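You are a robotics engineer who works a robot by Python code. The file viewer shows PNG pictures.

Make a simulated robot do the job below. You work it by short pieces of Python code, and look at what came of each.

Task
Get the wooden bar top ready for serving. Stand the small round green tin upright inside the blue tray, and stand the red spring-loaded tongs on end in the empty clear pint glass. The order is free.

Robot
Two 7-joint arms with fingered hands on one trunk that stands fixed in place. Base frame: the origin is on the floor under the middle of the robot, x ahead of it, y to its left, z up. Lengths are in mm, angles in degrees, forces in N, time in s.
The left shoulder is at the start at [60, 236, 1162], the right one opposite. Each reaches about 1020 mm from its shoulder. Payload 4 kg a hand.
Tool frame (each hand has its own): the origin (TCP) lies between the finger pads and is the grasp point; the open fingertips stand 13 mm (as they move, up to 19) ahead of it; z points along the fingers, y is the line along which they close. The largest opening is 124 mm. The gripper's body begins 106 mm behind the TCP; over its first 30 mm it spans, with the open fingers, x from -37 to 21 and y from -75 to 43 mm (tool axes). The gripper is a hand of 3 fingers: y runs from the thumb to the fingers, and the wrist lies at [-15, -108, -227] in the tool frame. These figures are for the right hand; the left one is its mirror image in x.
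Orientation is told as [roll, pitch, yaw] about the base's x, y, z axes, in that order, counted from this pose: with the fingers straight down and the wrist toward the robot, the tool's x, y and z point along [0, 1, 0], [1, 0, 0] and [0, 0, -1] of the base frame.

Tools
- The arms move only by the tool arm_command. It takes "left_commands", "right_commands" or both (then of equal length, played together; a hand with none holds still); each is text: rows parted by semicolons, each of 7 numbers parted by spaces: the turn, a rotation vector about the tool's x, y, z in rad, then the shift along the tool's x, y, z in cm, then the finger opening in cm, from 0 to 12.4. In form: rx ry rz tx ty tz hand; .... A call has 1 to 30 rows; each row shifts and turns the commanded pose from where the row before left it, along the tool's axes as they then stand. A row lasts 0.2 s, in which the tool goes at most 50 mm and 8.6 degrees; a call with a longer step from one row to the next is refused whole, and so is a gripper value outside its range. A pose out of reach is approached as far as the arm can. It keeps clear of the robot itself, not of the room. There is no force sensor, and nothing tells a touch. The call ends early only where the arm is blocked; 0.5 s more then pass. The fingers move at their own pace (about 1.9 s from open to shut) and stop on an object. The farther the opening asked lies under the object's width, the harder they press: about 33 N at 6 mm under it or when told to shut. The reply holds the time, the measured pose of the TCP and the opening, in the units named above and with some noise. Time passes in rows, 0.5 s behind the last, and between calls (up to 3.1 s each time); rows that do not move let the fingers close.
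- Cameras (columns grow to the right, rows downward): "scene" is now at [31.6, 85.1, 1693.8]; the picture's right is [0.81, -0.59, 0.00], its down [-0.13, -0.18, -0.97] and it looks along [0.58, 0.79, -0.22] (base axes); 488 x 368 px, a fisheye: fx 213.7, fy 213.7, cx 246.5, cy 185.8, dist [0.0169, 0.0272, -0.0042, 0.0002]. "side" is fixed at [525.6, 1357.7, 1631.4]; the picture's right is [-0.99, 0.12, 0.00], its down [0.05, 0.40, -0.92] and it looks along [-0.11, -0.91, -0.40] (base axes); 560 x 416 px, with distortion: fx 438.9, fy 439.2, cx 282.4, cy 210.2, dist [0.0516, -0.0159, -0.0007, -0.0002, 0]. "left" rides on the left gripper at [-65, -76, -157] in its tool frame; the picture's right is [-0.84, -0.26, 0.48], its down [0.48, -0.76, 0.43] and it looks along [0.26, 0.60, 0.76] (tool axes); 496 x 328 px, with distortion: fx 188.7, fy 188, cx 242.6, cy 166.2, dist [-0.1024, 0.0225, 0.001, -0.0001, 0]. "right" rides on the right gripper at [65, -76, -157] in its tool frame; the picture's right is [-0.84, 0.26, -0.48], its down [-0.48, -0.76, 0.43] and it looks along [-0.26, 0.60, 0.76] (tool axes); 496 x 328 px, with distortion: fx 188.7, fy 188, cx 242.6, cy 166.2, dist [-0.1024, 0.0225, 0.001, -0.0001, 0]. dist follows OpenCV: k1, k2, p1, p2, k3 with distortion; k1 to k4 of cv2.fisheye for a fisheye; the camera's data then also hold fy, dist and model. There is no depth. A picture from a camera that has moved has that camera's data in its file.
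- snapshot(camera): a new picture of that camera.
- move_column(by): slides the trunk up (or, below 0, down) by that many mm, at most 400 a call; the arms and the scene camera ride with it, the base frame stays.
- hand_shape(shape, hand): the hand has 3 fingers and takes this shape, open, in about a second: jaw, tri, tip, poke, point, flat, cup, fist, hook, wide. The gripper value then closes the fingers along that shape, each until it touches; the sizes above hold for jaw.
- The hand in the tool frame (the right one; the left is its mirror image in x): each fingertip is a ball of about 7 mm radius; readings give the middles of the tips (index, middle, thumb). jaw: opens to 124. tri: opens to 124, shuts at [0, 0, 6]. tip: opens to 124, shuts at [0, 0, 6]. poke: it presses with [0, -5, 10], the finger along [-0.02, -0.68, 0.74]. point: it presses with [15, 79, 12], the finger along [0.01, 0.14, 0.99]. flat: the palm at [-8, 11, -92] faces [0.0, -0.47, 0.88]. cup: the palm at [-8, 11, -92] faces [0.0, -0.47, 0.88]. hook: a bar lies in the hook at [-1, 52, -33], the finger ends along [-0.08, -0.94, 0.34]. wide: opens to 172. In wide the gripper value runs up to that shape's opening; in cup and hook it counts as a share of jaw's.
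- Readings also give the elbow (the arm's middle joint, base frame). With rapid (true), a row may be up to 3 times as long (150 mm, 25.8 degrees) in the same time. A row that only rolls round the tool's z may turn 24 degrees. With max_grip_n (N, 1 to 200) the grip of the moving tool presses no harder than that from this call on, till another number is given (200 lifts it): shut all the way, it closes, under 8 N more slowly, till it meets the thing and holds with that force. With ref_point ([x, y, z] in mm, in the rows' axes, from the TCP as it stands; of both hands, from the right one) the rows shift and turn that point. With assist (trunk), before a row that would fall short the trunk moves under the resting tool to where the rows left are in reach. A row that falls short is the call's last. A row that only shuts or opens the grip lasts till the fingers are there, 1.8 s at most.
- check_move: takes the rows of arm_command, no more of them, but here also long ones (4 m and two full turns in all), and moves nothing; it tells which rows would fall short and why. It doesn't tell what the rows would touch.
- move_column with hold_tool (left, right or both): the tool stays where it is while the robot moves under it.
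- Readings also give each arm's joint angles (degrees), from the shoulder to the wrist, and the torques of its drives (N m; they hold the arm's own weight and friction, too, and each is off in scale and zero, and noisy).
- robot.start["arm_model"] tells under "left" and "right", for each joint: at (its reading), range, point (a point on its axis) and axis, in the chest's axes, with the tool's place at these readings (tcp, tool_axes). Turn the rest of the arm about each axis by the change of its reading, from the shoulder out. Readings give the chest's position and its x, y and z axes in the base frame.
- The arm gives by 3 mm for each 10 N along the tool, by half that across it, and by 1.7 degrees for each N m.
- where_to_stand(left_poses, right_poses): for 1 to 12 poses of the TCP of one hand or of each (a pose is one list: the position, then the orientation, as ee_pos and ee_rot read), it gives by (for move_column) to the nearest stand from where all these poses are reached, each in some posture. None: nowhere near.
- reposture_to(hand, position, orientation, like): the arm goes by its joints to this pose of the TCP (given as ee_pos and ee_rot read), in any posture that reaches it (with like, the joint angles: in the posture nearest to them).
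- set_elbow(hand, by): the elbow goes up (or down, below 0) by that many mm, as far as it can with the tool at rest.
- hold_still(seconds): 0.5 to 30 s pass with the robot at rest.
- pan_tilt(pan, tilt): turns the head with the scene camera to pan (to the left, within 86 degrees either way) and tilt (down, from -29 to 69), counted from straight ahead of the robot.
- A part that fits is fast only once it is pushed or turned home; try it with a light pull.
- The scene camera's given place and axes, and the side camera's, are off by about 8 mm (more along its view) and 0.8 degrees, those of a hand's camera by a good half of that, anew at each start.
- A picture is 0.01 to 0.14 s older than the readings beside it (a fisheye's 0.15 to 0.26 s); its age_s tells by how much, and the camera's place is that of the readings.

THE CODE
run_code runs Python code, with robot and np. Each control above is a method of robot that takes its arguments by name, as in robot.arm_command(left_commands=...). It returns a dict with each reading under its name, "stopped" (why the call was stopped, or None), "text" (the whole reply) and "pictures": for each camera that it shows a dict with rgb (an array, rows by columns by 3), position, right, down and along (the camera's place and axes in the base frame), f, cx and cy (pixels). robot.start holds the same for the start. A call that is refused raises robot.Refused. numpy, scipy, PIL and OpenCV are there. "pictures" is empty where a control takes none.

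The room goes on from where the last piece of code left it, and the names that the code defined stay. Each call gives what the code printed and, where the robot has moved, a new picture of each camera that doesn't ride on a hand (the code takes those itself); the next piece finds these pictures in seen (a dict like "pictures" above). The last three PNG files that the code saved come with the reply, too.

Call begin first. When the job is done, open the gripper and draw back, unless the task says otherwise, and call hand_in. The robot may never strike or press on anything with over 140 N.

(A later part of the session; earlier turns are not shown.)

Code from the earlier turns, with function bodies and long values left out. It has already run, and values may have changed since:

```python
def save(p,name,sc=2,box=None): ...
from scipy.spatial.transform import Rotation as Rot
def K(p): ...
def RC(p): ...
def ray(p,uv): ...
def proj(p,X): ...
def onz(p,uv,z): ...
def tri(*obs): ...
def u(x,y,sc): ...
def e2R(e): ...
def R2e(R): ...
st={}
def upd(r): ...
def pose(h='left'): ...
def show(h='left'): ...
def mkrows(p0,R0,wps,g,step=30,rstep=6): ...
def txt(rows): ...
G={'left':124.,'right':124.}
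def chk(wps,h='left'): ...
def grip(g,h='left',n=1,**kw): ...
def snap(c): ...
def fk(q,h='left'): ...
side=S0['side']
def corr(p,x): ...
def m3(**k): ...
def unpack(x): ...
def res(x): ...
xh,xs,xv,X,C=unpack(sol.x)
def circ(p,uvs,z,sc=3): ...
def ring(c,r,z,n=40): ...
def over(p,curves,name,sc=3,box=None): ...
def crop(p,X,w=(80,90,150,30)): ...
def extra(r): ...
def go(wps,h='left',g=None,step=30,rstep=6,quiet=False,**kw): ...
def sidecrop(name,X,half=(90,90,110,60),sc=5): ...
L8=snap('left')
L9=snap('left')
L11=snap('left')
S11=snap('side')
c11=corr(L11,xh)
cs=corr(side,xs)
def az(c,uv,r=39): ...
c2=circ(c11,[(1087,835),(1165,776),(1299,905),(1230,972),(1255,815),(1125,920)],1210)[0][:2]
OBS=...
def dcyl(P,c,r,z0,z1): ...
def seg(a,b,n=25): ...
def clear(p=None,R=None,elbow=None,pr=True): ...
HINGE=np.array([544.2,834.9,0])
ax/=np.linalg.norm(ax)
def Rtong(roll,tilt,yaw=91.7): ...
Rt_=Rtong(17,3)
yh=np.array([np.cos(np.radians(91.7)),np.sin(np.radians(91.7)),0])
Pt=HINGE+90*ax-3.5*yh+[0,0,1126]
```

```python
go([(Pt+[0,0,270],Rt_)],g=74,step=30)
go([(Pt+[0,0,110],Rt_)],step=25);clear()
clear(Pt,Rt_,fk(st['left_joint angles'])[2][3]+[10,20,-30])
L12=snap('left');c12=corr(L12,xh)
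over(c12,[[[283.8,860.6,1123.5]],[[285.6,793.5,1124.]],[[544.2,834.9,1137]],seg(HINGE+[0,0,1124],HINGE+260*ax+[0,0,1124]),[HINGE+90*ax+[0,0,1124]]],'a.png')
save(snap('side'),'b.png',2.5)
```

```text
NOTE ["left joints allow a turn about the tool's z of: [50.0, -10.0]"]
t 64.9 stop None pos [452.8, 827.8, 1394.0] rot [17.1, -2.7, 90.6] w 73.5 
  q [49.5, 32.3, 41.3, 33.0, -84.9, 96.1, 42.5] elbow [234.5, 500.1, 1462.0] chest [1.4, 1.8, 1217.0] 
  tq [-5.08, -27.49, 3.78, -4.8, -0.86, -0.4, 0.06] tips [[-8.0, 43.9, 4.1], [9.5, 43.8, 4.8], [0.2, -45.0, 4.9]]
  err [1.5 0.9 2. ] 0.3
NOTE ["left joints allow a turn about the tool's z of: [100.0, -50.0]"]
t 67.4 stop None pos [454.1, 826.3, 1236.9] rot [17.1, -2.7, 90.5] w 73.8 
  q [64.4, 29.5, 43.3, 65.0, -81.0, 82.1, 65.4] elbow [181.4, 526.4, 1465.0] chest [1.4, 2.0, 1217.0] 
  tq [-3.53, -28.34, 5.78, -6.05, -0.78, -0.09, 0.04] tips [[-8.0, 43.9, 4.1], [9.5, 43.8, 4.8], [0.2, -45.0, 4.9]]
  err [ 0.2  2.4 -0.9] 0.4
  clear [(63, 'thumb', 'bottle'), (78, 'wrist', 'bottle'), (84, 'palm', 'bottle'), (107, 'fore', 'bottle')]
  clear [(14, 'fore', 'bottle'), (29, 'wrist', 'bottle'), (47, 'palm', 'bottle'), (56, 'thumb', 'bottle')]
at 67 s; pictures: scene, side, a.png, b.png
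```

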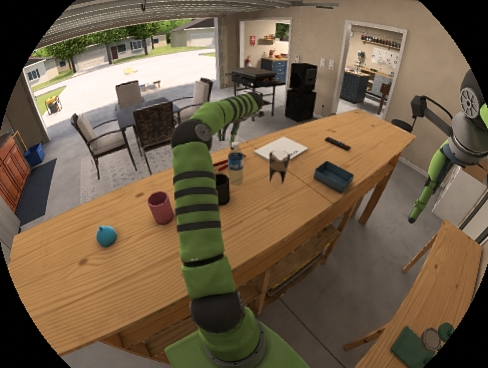

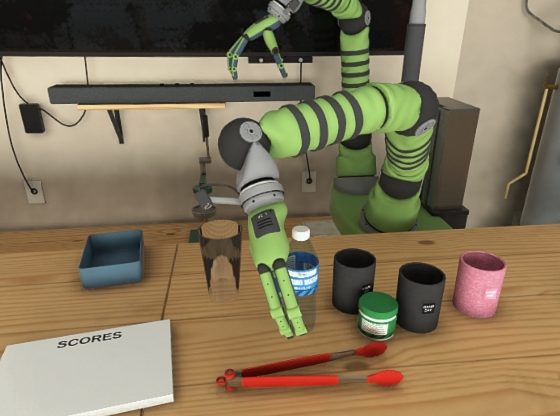

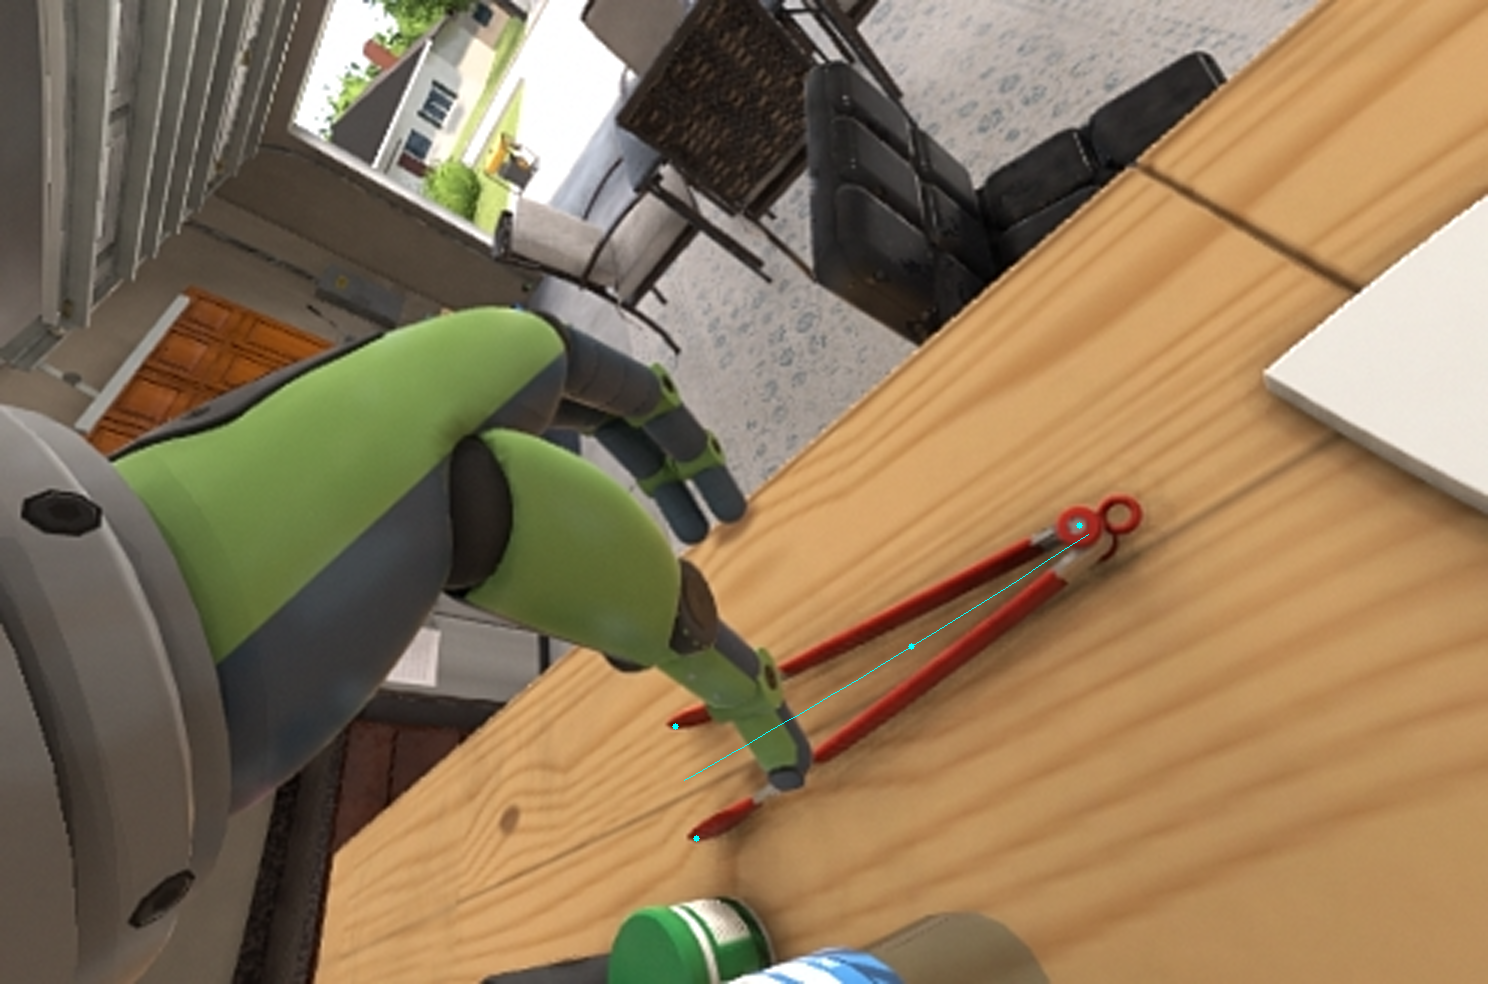

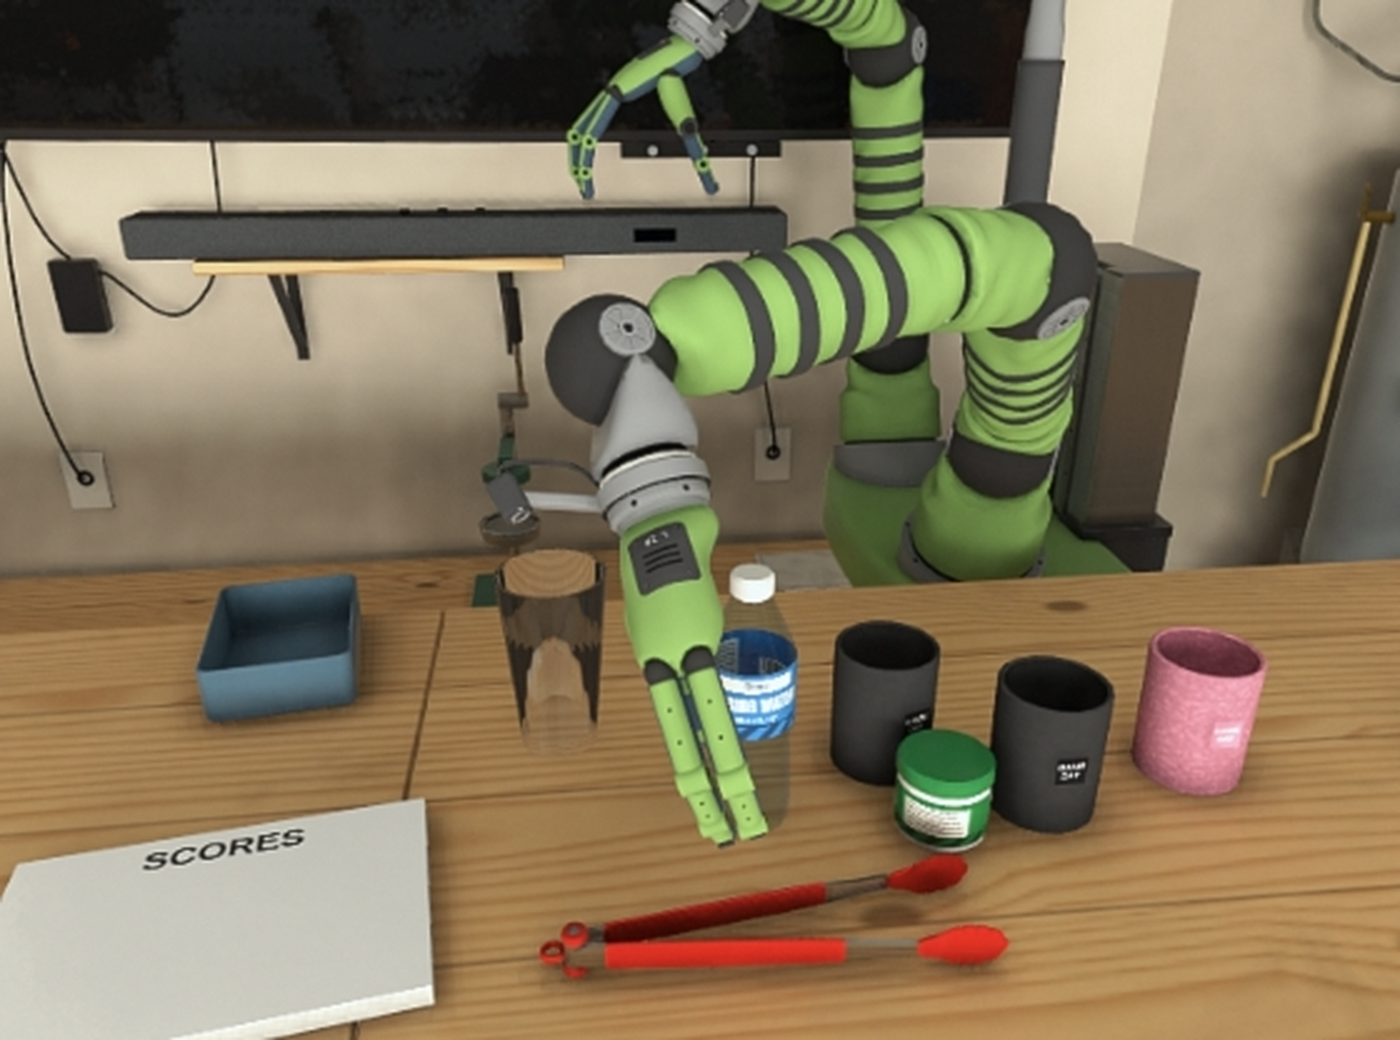

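```python
r=upd(robot.set_elbow(hand='left',by=90));print(extra(r));show();clear()
go([(Pt+[0,0,55],Rt_)],step=15);clear()
e=fk(st['left_joint angles'])[2][3];print(e)
clear(Pt,Rt_,e+[5,10,-10]);
```

```text
['left hand out of reach, approached as far as the arm can: row 1']
t 69.3 stop None pos [453.9, 825.9, 1237.2] rot [17.1, -2.7, 90.5] w 73.8 
  q [35.6, 24.8, -5.5, 65.0, -57.1, 68.2, 59.9] elbow [221.8, 465.4, 1501.0] chest [1.6, 1.8, 1216.6] 
  tq [-4.92, -25.13, 2.32, -7.88, -0.72, -0.18, 0.05] tips [[-8.0, 43.9, 4.1], [9.5, 43.8, 4.8], [0.2, -45.0, 4.9]]
  clear [(62, 'thumb', 'bottle'), (78, 'wrist', 'bottle'), (84, 'palm', 'bottle'), (115, 'fore', 'bottle')]
NOTE ["left joints allow a turn about the tool's z of: [110.0, -60.0]"]
t 70.5 stop None pos [454.6, 830.4, 1180.6] rot [16.8, -3.1, 91.0] w 73.8 
  q [36.0, 27.0, -7.3, 69.9, -58.8, 62.9, 66.0] elbow [231.9, 473.1, 1489.1] chest [1.6, 2.0, 1216.7] 
  tq [-4.71, -26.57, 1.99, -7.64, -0.87, -0.1, 0.13] tips [[-8.0, 43.9, 4.1], [9.5, 43.8, 4.8], [0.2, -45.0, 4.9]]
  err [-0.3 -1.7  0.4] 0.4
  clear [(46, 'wrist', 'bottle'), (57, 'thumb', 'bottle'), (64, 'palm', 'bottle'), (67, 'fore', 'bottle')]
[ 232.3  474.3 1488.9]
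  clear [(25, 'fore', 'bottle'), (29, 'wrist', 'bottle'), (47, 'palm', 'bottle'), (56, 'thumb', 'bottle')]
at 71 s; pictures: scene, side
```

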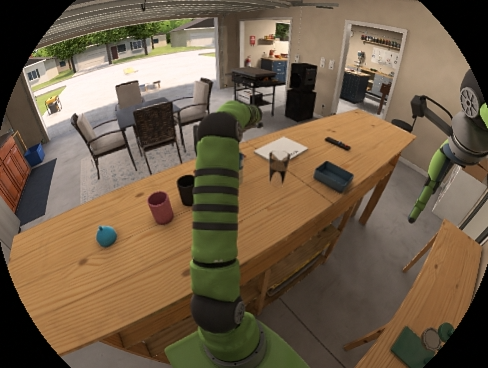

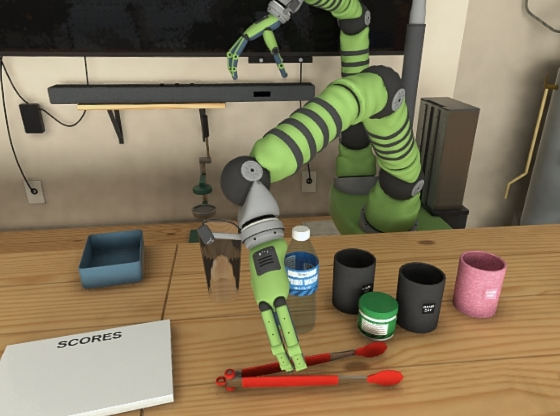

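```python
def tipsB():
    p,R=pose();return np.array([p+R@np.array(t) for t in st['left_fingertips']])
go([(Pt+[0,1,20],Rt_)],step=12);clear()
go([(Pt+[0,0,2],Rt_)],step=6);clear();print(tipsB())
L13=snap('left');save(L13,'a.png',5,(150,90,400,300))
sidecrop('b.png',Pt,(100,110,170,30),5);
```

```text
NOTE ["left joints allow a turn about the tool's z of: [120.0, -60.0]"]
t 71.6 stop None pos [455.4, 829.9, 1146.1] rot [16.8, -3.1, 91.0] w 73.8 
  q [36.1, 28.7, -8.4, 72.4, -59.9, 60.0, 69.5] elbow [237.8, 479.1, 1480.5] chest [1.6, 1.9, 1216.7] 
  tq [-5.01, -26.02, 1.95, -7.41, -0.82, -0.05, 0.12] tips [[-8.0, 43.9, 4.1], [9.5, 43.8, 4.8], [0.2, -45.0, 4.9]]
  err [-1.1 -0.2 -0.1] 0.4
  clear [(36, 'wrist', 'bottle'), (40, 'fore', 'bottle'), (55, 'palm', 'bottle'), (57, 'thumb', 'bottle')]
NOTE ["left joints allow a turn about the tool's z of: [120.0, -60.0]"]
t 72.9 stop None pos [454.4, 828.9, 1127.2] rot [17.1, -2.6, 91.0] w 73.8 
  q [36.3, 29.7, -8.8, 73.1, -60.0, 58.9, 70.5] elbow [244.6, 475.5, 1475.7] chest [1.6, 1.9, 1216.6] 
  tq [-4.85, -26.1, 1.92, -7.84, -0.79, -0.03, 0.12] tips [[-8.0, 43.9, 4.1], [9.5, 43.8, 4.8], [0.2, -45.0, 4.9]]
  err [-0.1 -0.2  0.8] 0.3
  clear [(27, 'fore', 'bottle'), (31, 'wrist', 'bottle'), (48, 'palm', 'bottle'), (56, 'thumb', 'bottle')]
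[[ 460.1  873.1 1122.9]
 [ 443.1  872.5 1127.4]
 [ 453.5  784.1 1120.5]]
at 73 s; pictures: scene, side, a.png, b.png
```

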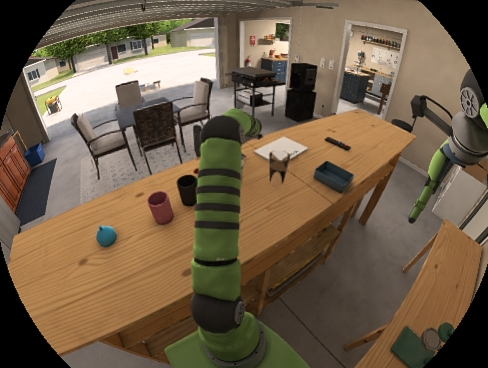

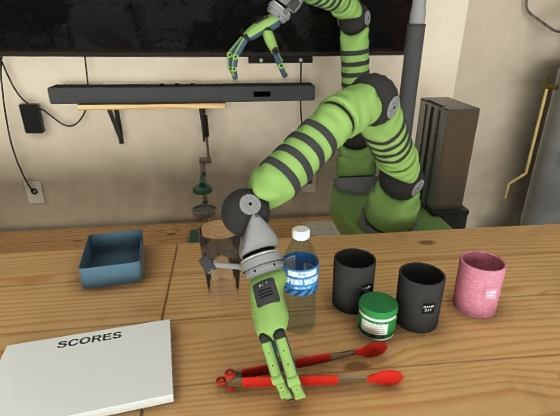

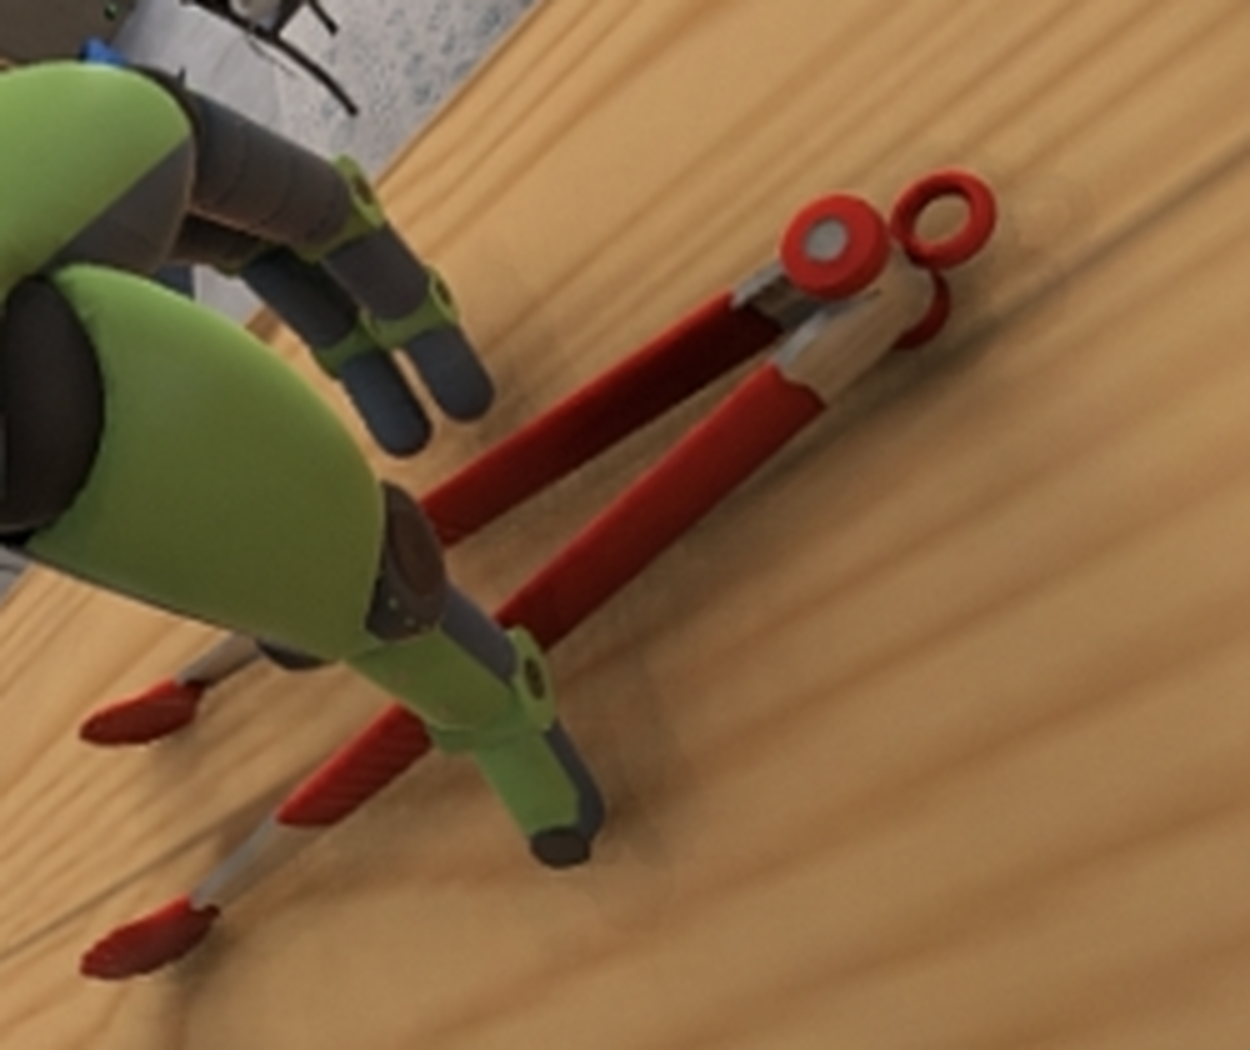

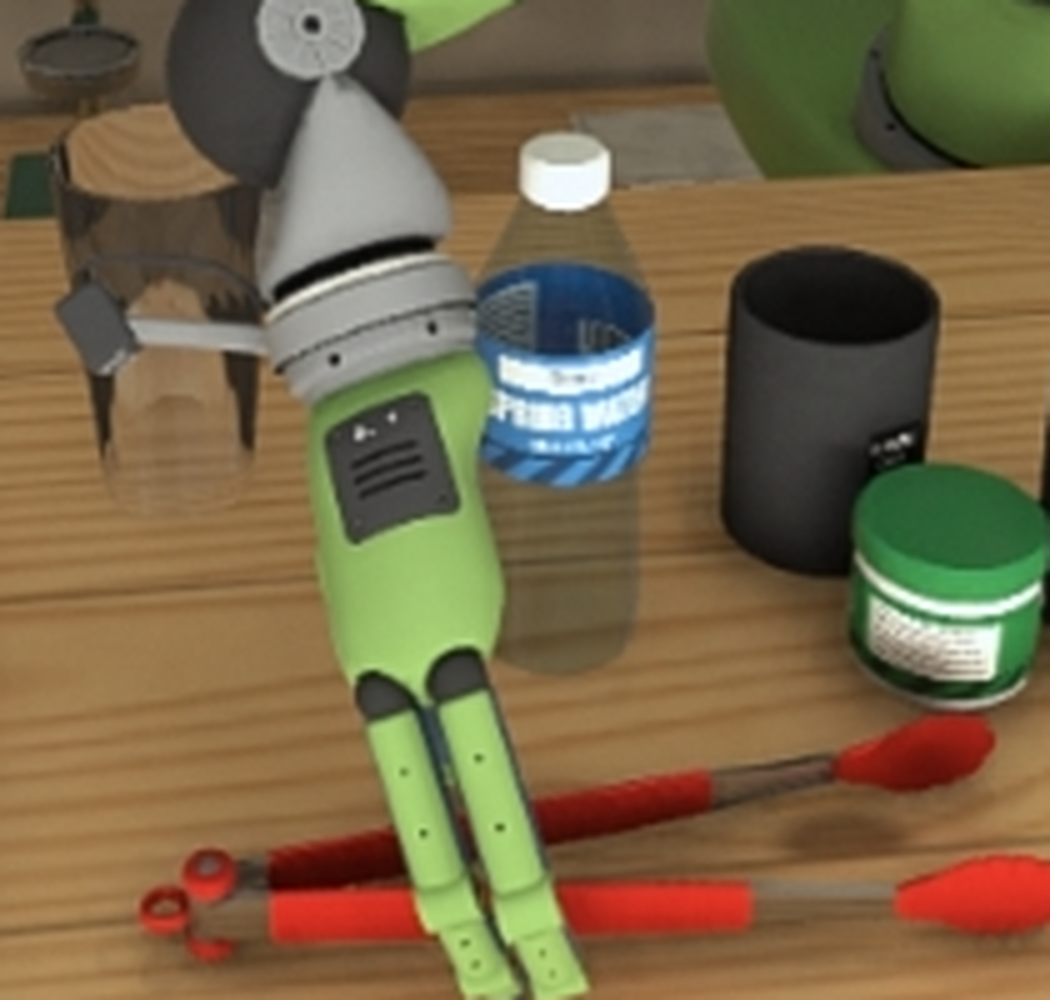

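```python
c13=corr(L13,xh)
def uc(x,y,sc,o): return ((x+.5)/sc-.5+o[0],(y+.5)/sc-.5+o[1])
print('hinge',tri((c13,uc(826,238,5,(150,90))),(c12,u(1079,525,3)),(C['L1'],u(1252,405,3))))
def ony(p,uv,y):
    o,d=ray(p,uv);return o+d*(y-o[1])/d[1]
print([ony(c13,uc(*a,5,(150,90)),822.5) for a in [(775,364),(826,404)]])
def nudge(d,h='left',n=1):
    p,R=pose(h);t=R.T@np.array(d,float)/10/n
    r=upd(robot.arm_command(**{h+'_commands':txt([[0,0,0]+list(t)+[G[h]/10]]*n)}));print('nudge ->',st[h+'_ee_pos'],st[h+'_ee_rot'],r['stopped']);return r
nudge([0,0,-1.5])
def gq(g,**kw):
    G['left']=g;r=upd(robot.arm_command(left_commands=txt([[0]*6+[g/10]]),**kw));print(g,'w',st['left_grip_width'],st['left_fingertips'],st['left_ee_pos'],r['stopped'])
ims=[];sd=[]
for g in (52,42,34):
    gq(g,max_grip_n=20)
    ims.append(snap('left')['rgb'][110:300,150:370]);sd.append(crop(snap('side'),Pt,(65,145,45,30)))
save(np.hstack(ims),'a.png',2.6);save(np.vstack(sd),'b.png',5)
```

```text
hinge (array([ 543.8,  834.8, 1137.7]), [0.5, 0.6, 0.1])
[array([ 527.6,  822.5, 1137.9]), array([ 526.4,  822.5, 1119.9])]
nudge -> [455.6, 828.4, 1126.5] [17.1, -2.6, 91.0] None
52 w 51.3 [[-8.1, 33.0, 4.3], [8.3, 33.1, 4.6], [-0.2, -34.2, 7.4]] [455.5, 828.4, 1126.5] None
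42 w 31.6 [[-7.2, 21.5, 2.9], [9.1, 24.1, 3.0], [0.6, -15.7, 9.4]] [455.4, 828.5, 1126.1] None
34 w 26.8 [[-8.5, 22.1, 3.7], [8.4, 22.9, 3.9], [1.5, -10.9, 8.6]] [454.5, 829.1, 1126.9] None
at 77 s; pictures: scene, side, a.png, b.png
```

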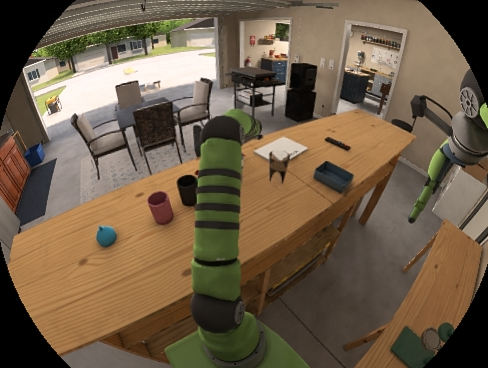

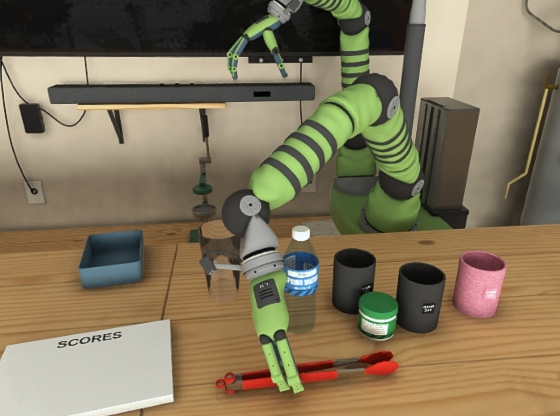

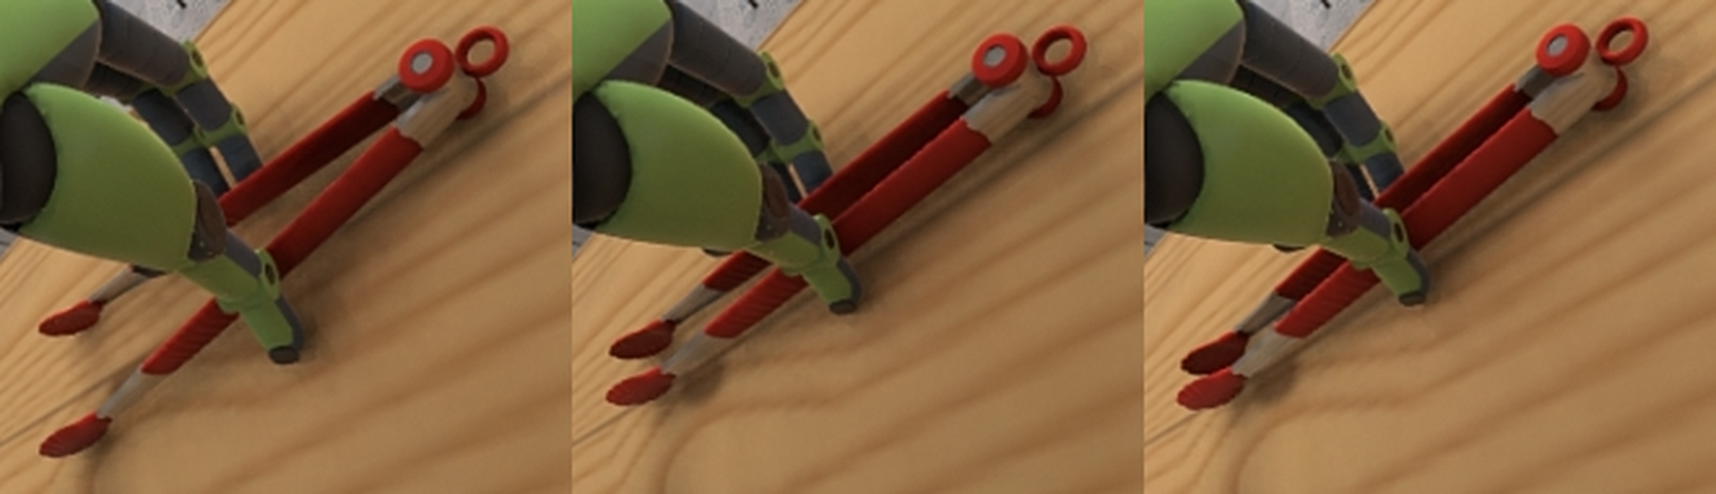

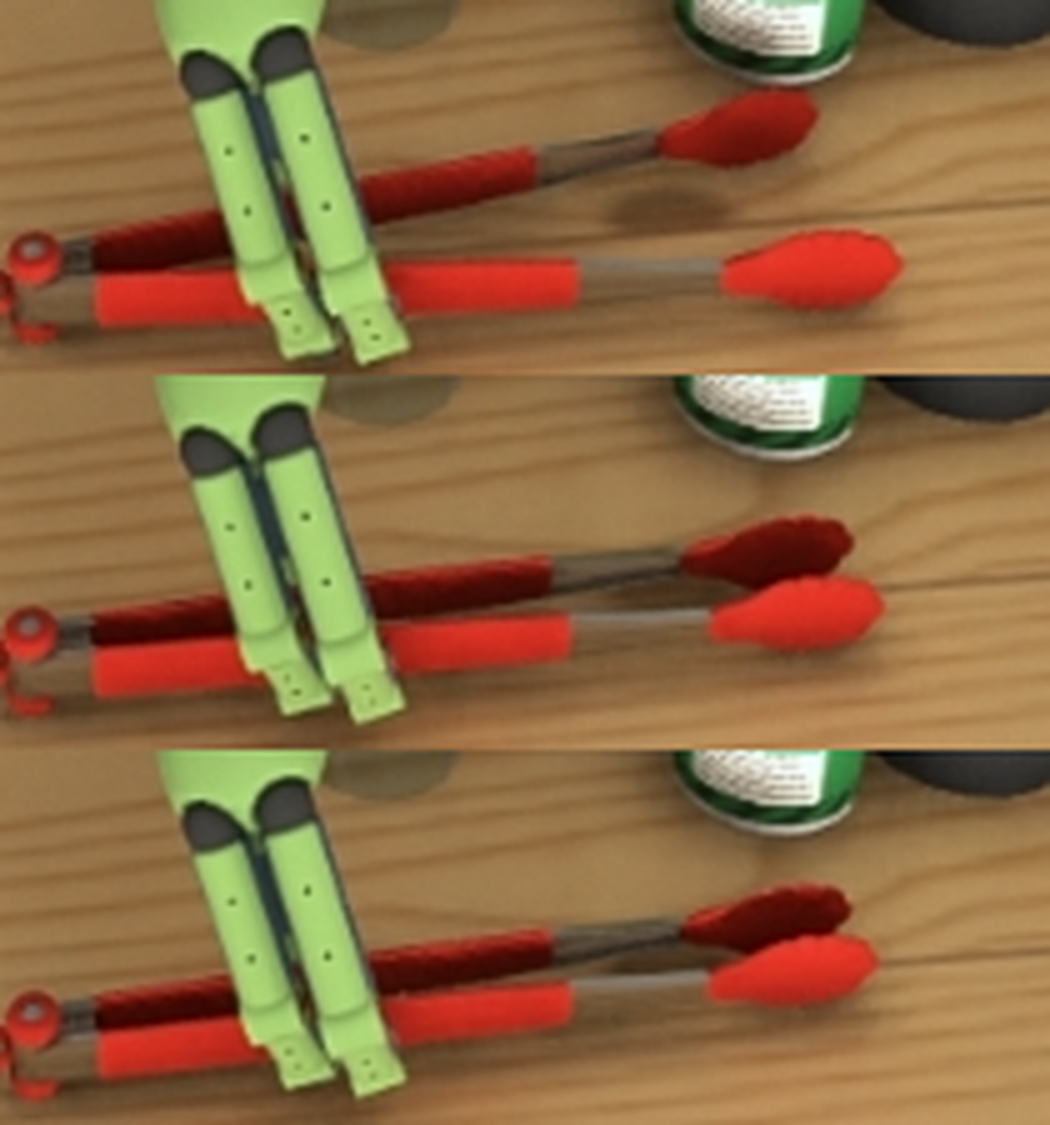

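```python
def watch(n=3,dt=1.5,box=(150,110,370,300)):
    out=[]
    for i in range(n):
        upd(robot.hold_still(seconds=dt));print(st['time'],'w',st['left_grip_width'],st['left_fingertips'],st['left_ee_pos'])
        out.append(snap('left')['rgb'][box[1]:box[3],box[0]:box[2]])
    return out
a=watch(2)
nudge([0,0,12],n=3)
a+=watch(4)
save(np.vstack([np.hstack(a[:3]),np.hstack(a[3:])]),'a.png',2.6)
sidecrop('b.png',Pt,(75,145,55,40),6);
```

```text
78.7 w 27.9 [[-8.5, 22.7, 4.9], [9.2, 23.8, 5.0], [0.1, -21.3, 8.0]] [455.4, 827.3, 1127.6]
80.2 w 28.0 [[-8.5, 22.7, 4.9], [9.2, 23.8, 5.0], [0.1, -21.3, 8.0]] [455.4, 827.3, 1127.6]
nudge -> [452.9, 828.5, 1137.7] [17.1, -2.6, 91.0] None
82.8 w 28.5 [[-8.5, 22.0, 5.4], [8.8, 24.7, 6.3], [0.5, -22.3, 8.0]] [452.9, 828.4, 1137.7]
84.3 w 28.5 [[-8.5, 22.0, 5.4], [8.8, 24.7, 6.3], [0.5, -22.3, 8.0]] [452.9, 828.4, 1137.7]
85.8 w 28.5 [[-8.5, 22.0, 5.4], [8.8, 24.7, 6.3], [0.5, -22.3, 8.0]] [452.9, 828.4, 1137.7]
87.3 w 28.5 [[-8.5, 22.0, 5.4], [8.8, 24.7, 6.3], [0.5, -22.3, 8.0]] [452.9, 828.4, 1137.7]
at 87 s; pictures: scene, side, a.png, b.png
```

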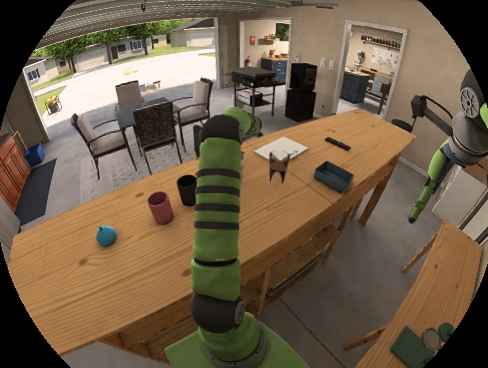

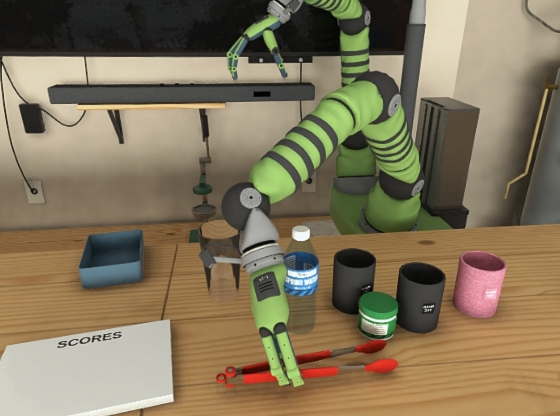

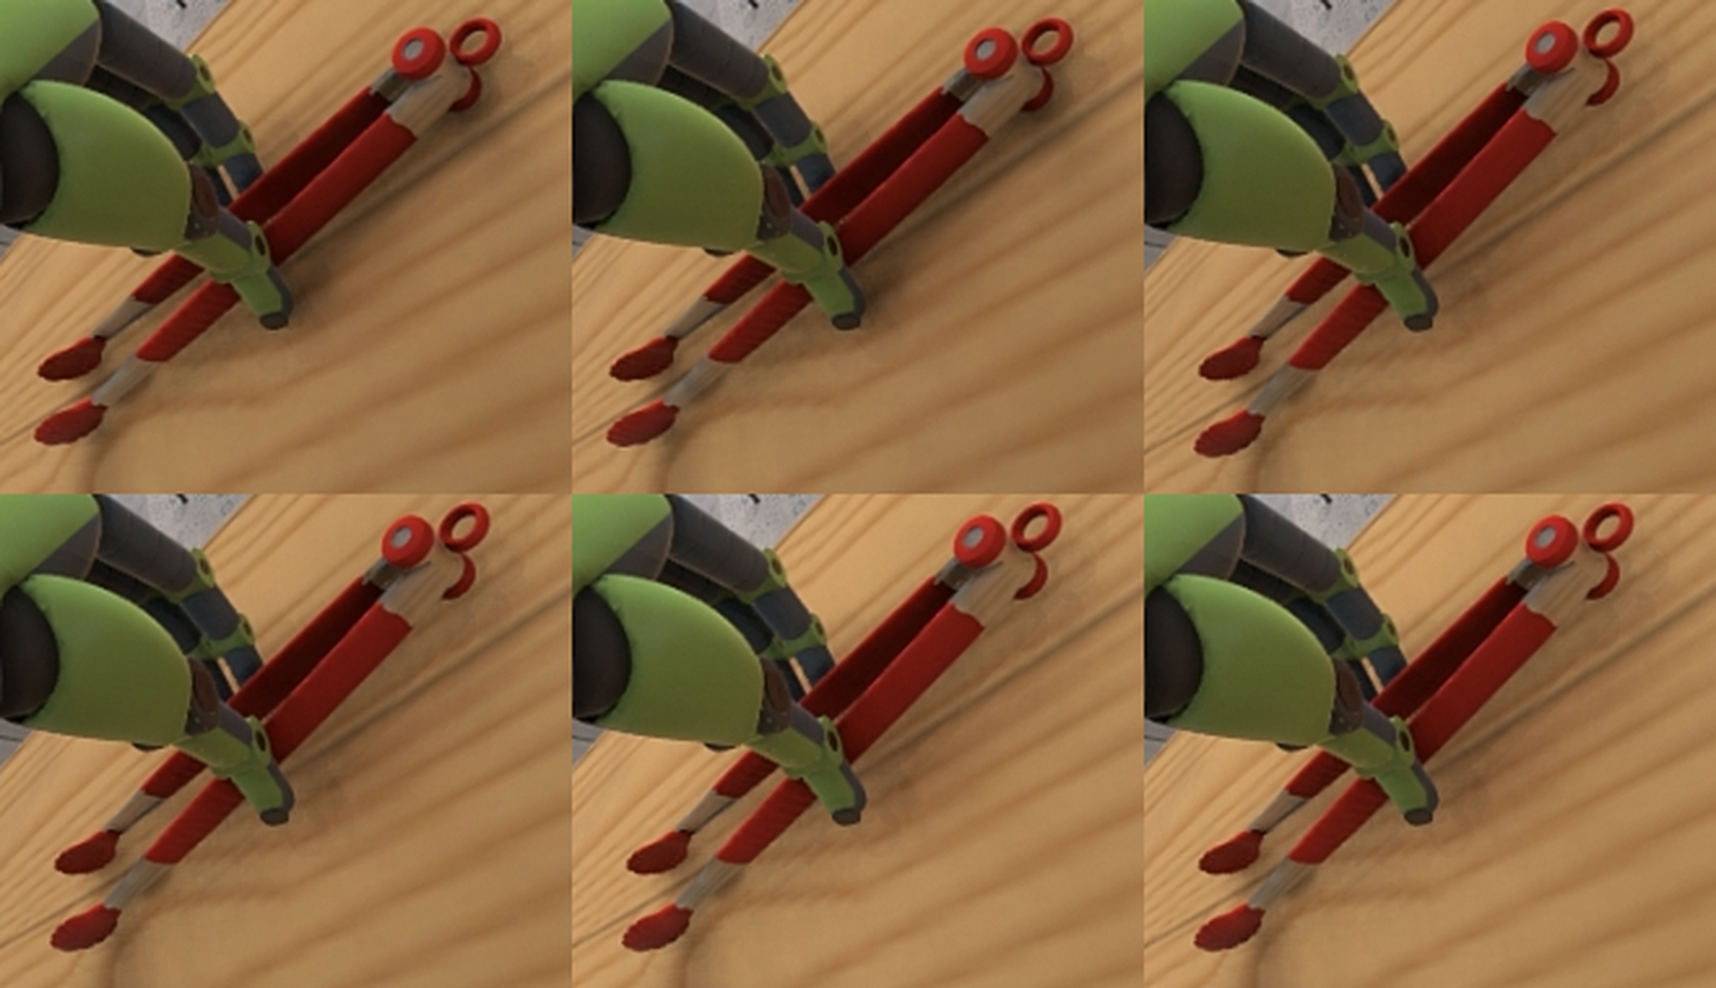

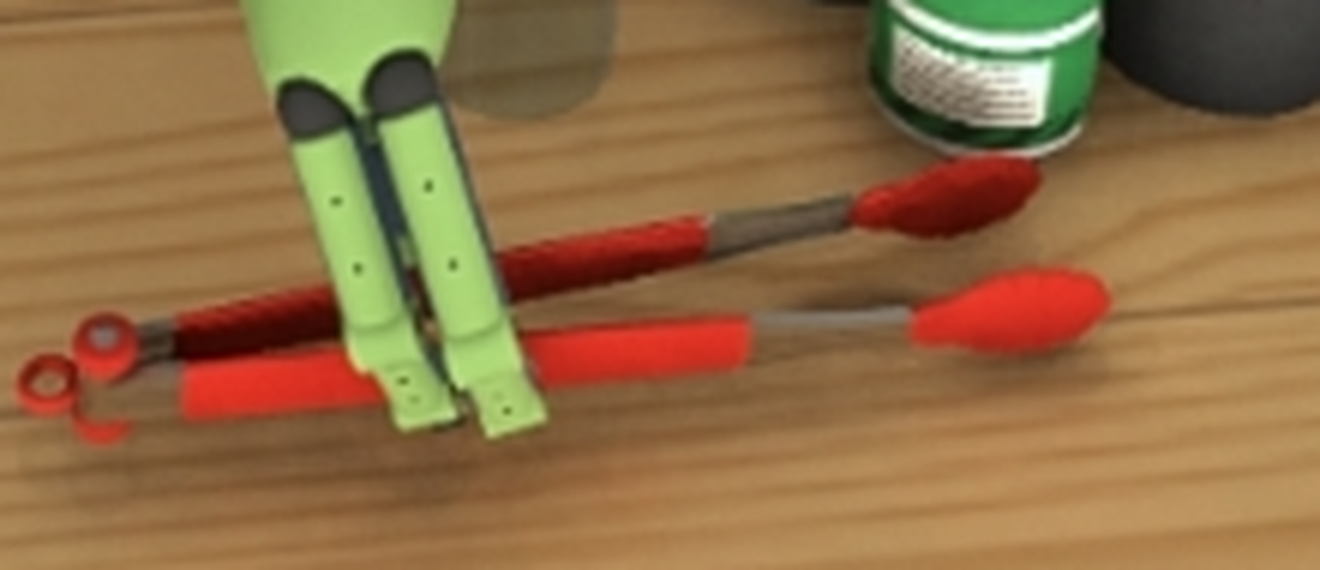

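```python
nudge([1,0,-11],n=3)
gq(58);upd(robot.hold_still(seconds=0.5))
a=[snap('left')['rgb'][110:300,150:370]]
print(st['left_ee_pos'],tipsB())
gq(0,max_grip_n=20)
a+=[snap('left')['rgb'][110:300,150:370]]
a+=watch(4,1.0)
save(np.vstack([np.hstack(a[:3]),np.hstack(a[3:])]),'a.png',2.6)
sidecrop('b.png',Pt,(75,145,55,40),6);
```

```text
nudge -> [455.1, 827.2, 1128.3] [17.0, -2.7, 91.0] None
58 w 57.7 [[-7.8, 36.0, 4.7], [8.7, 36.8, 4.5], [-0.4, -37.1, 7.2]] [456.3, 827.7, 1126.2] None
[456.4, 827.7, 1126.2] [[ 461.8  864.1 1121.1]
 [ 445.9  863.5 1125.7]
 [ 455.4  790.9 1117.5]]
0 w 18.1 [[-7.5, 14.5, 3.2], [10.5, 15.7, 3.8], [1.0, -10.3, 7.3]] [456.3, 827.9, 1126.3] None
92.9 w 13.6 [[-7.9, 13.6, 3.8], [9.0, 13.4, 3.8], [1.0, -10.9, 7.9]] [456.2, 828.0, 1126.7]
93.9 w 13.5 [[-8.0, 13.8, 3.9], [9.2, 15.0, 5.3], [1.0, -10.9, 7.9]] [456.3, 827.9, 1126.7]
94.9 w 13.2 [[-6.9, 14.1, 3.6], [9.2, 15.0, 5.3], [1.0, -10.9, 7.9]] [456.3, 827.8, 1126.6]
95.9 w 14.3 [[-7.2, 13.4, 4.7], [9.2, 15.0, 5.3], [-0.2, -11.3, 7.7]] [454.3, 828.4, 1128.1]
at 96 s; pictures: scene, side, a.png, b.png
```

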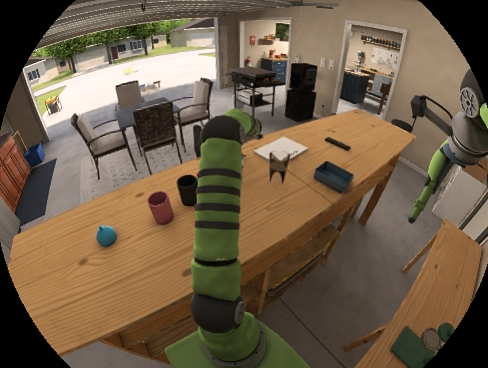

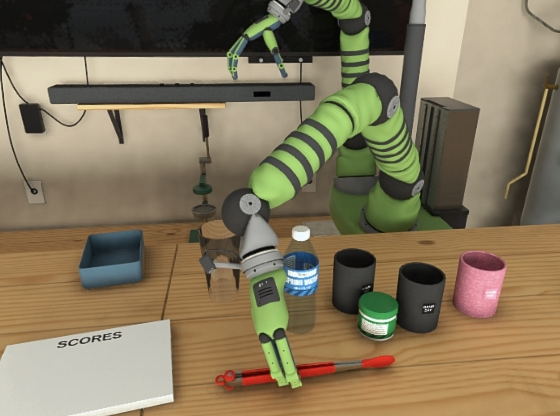

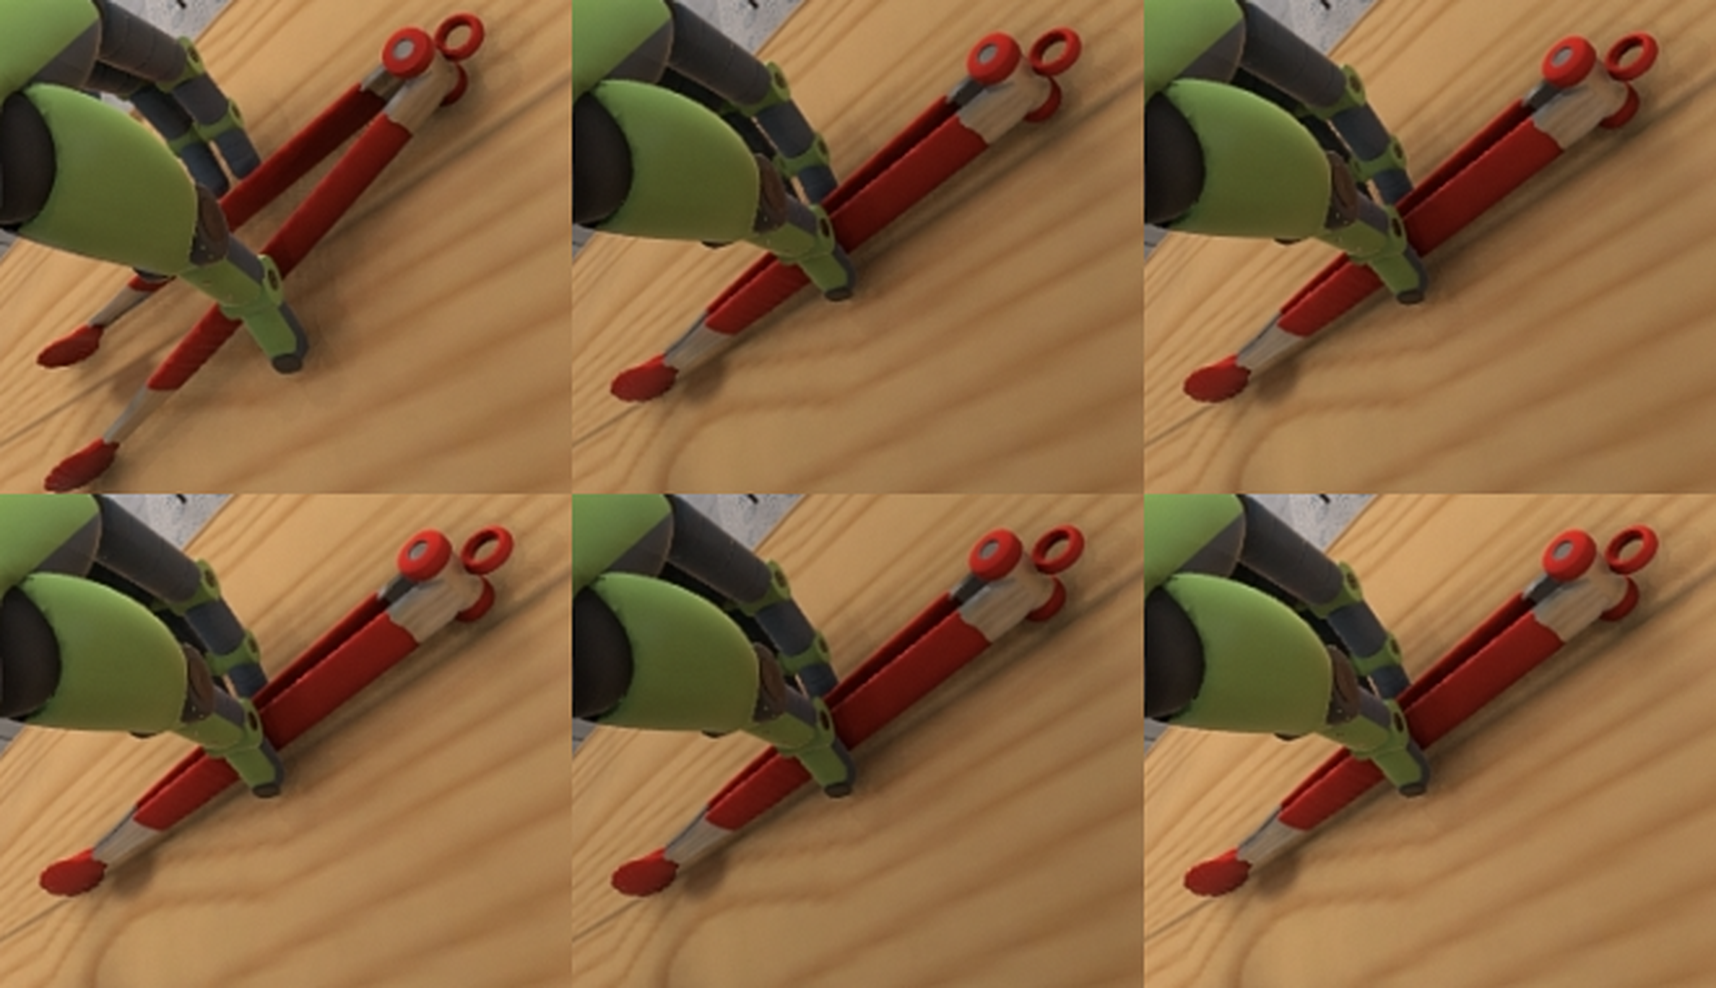

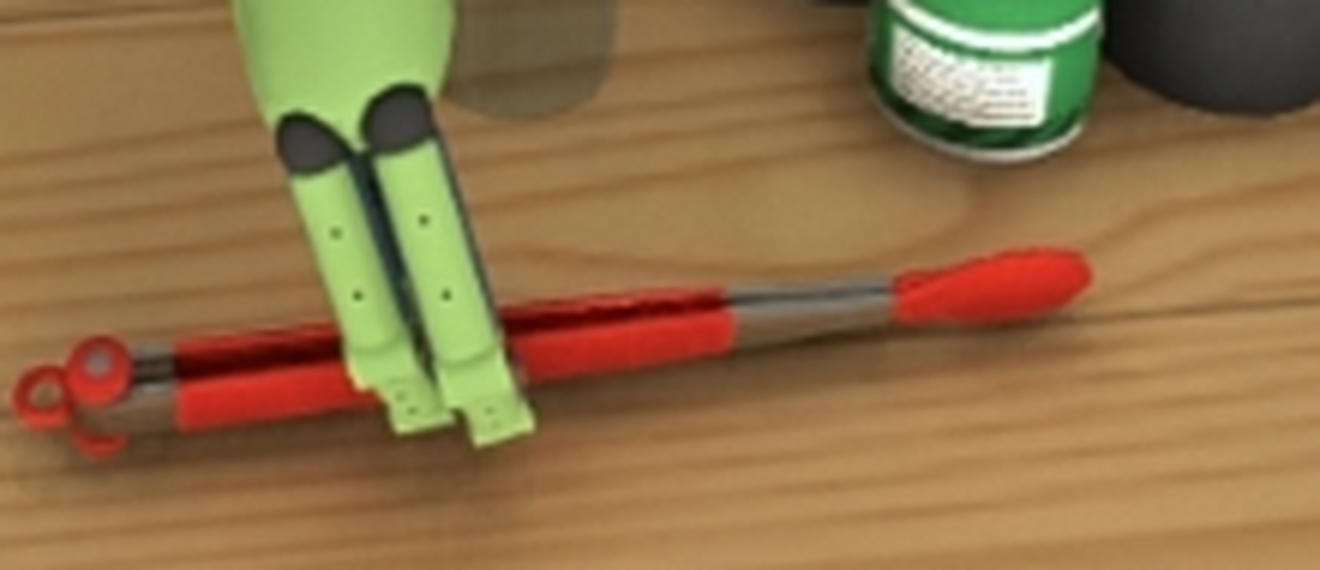

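```python
nudge([0,0,20],n=4)
a=watch(3,1.5)
p,R=pose()
go([(p+[0,40,10],R),(p+[0,0,0],R),(p+[0,40,15],R),(p+[0,20,0],R)],step=20,quiet=True)
a+=watch(3,1.5);clear()
save(np.vstack([np.hstack(a[:3]),np.hstack(a[3:])]),'a.png',2.6)
sidecrop('b.png',pose()[0],(75,145,55,40),6);
```

```text
nudge -> [455.3, 829.9, 1146.2] [17.0, -2.7, 91.0] None
98.6 w 14.2 [[-7.3, 14.7, 4.5], [8.5, 13.9, 5.6], [0.2, -11.1, 8.5]] [455.2, 830.0, 1146.1]
100.1 w 13.3 [[-7.3, 14.7, 4.5], [9.2, 15.3, 5.6], [1.6, -11.5, 8.7]] [455.2, 830.0, 1146.1]
101.6 w 12.6 [[-7.3, 14.7, 4.5], [9.2, 15.3, 5.6], [-0.7, -9.3, 8.3]] [455.2, 830.0, 1146.1]
NOTE ["left joints allow a turn about the tool's z of: [110.0, -50.0]"]
105.9 w 11.5 [[-7.3, 14.7, 4.5], [9.3, 15.1, 4.6], [-1.3, -10.3, 8.0]] [453.9, 848.6, 1147.4]
107.4 w 11.5 [[-7.3, 14.7, 4.5], [9.3, 15.1, 4.6], [-1.3, -10.3, 8.0]] [453.9, 848.6, 1147.4]
108.9 w 10.2 [[-7.3, 14.7, 4.5], [9.3, 15.1, 4.6], [0.4, -10.9, 6.6]] [453.9, 848.6, 1147.4]
  clear [(38, 'fore', 'bottle'), (48, 'wrist', 'bottle'), (68, 'palm', 'bottle'), (73, 'thumb', 'bottle')]
at 109 s; pictures: scene, side, a.png, b.png
```

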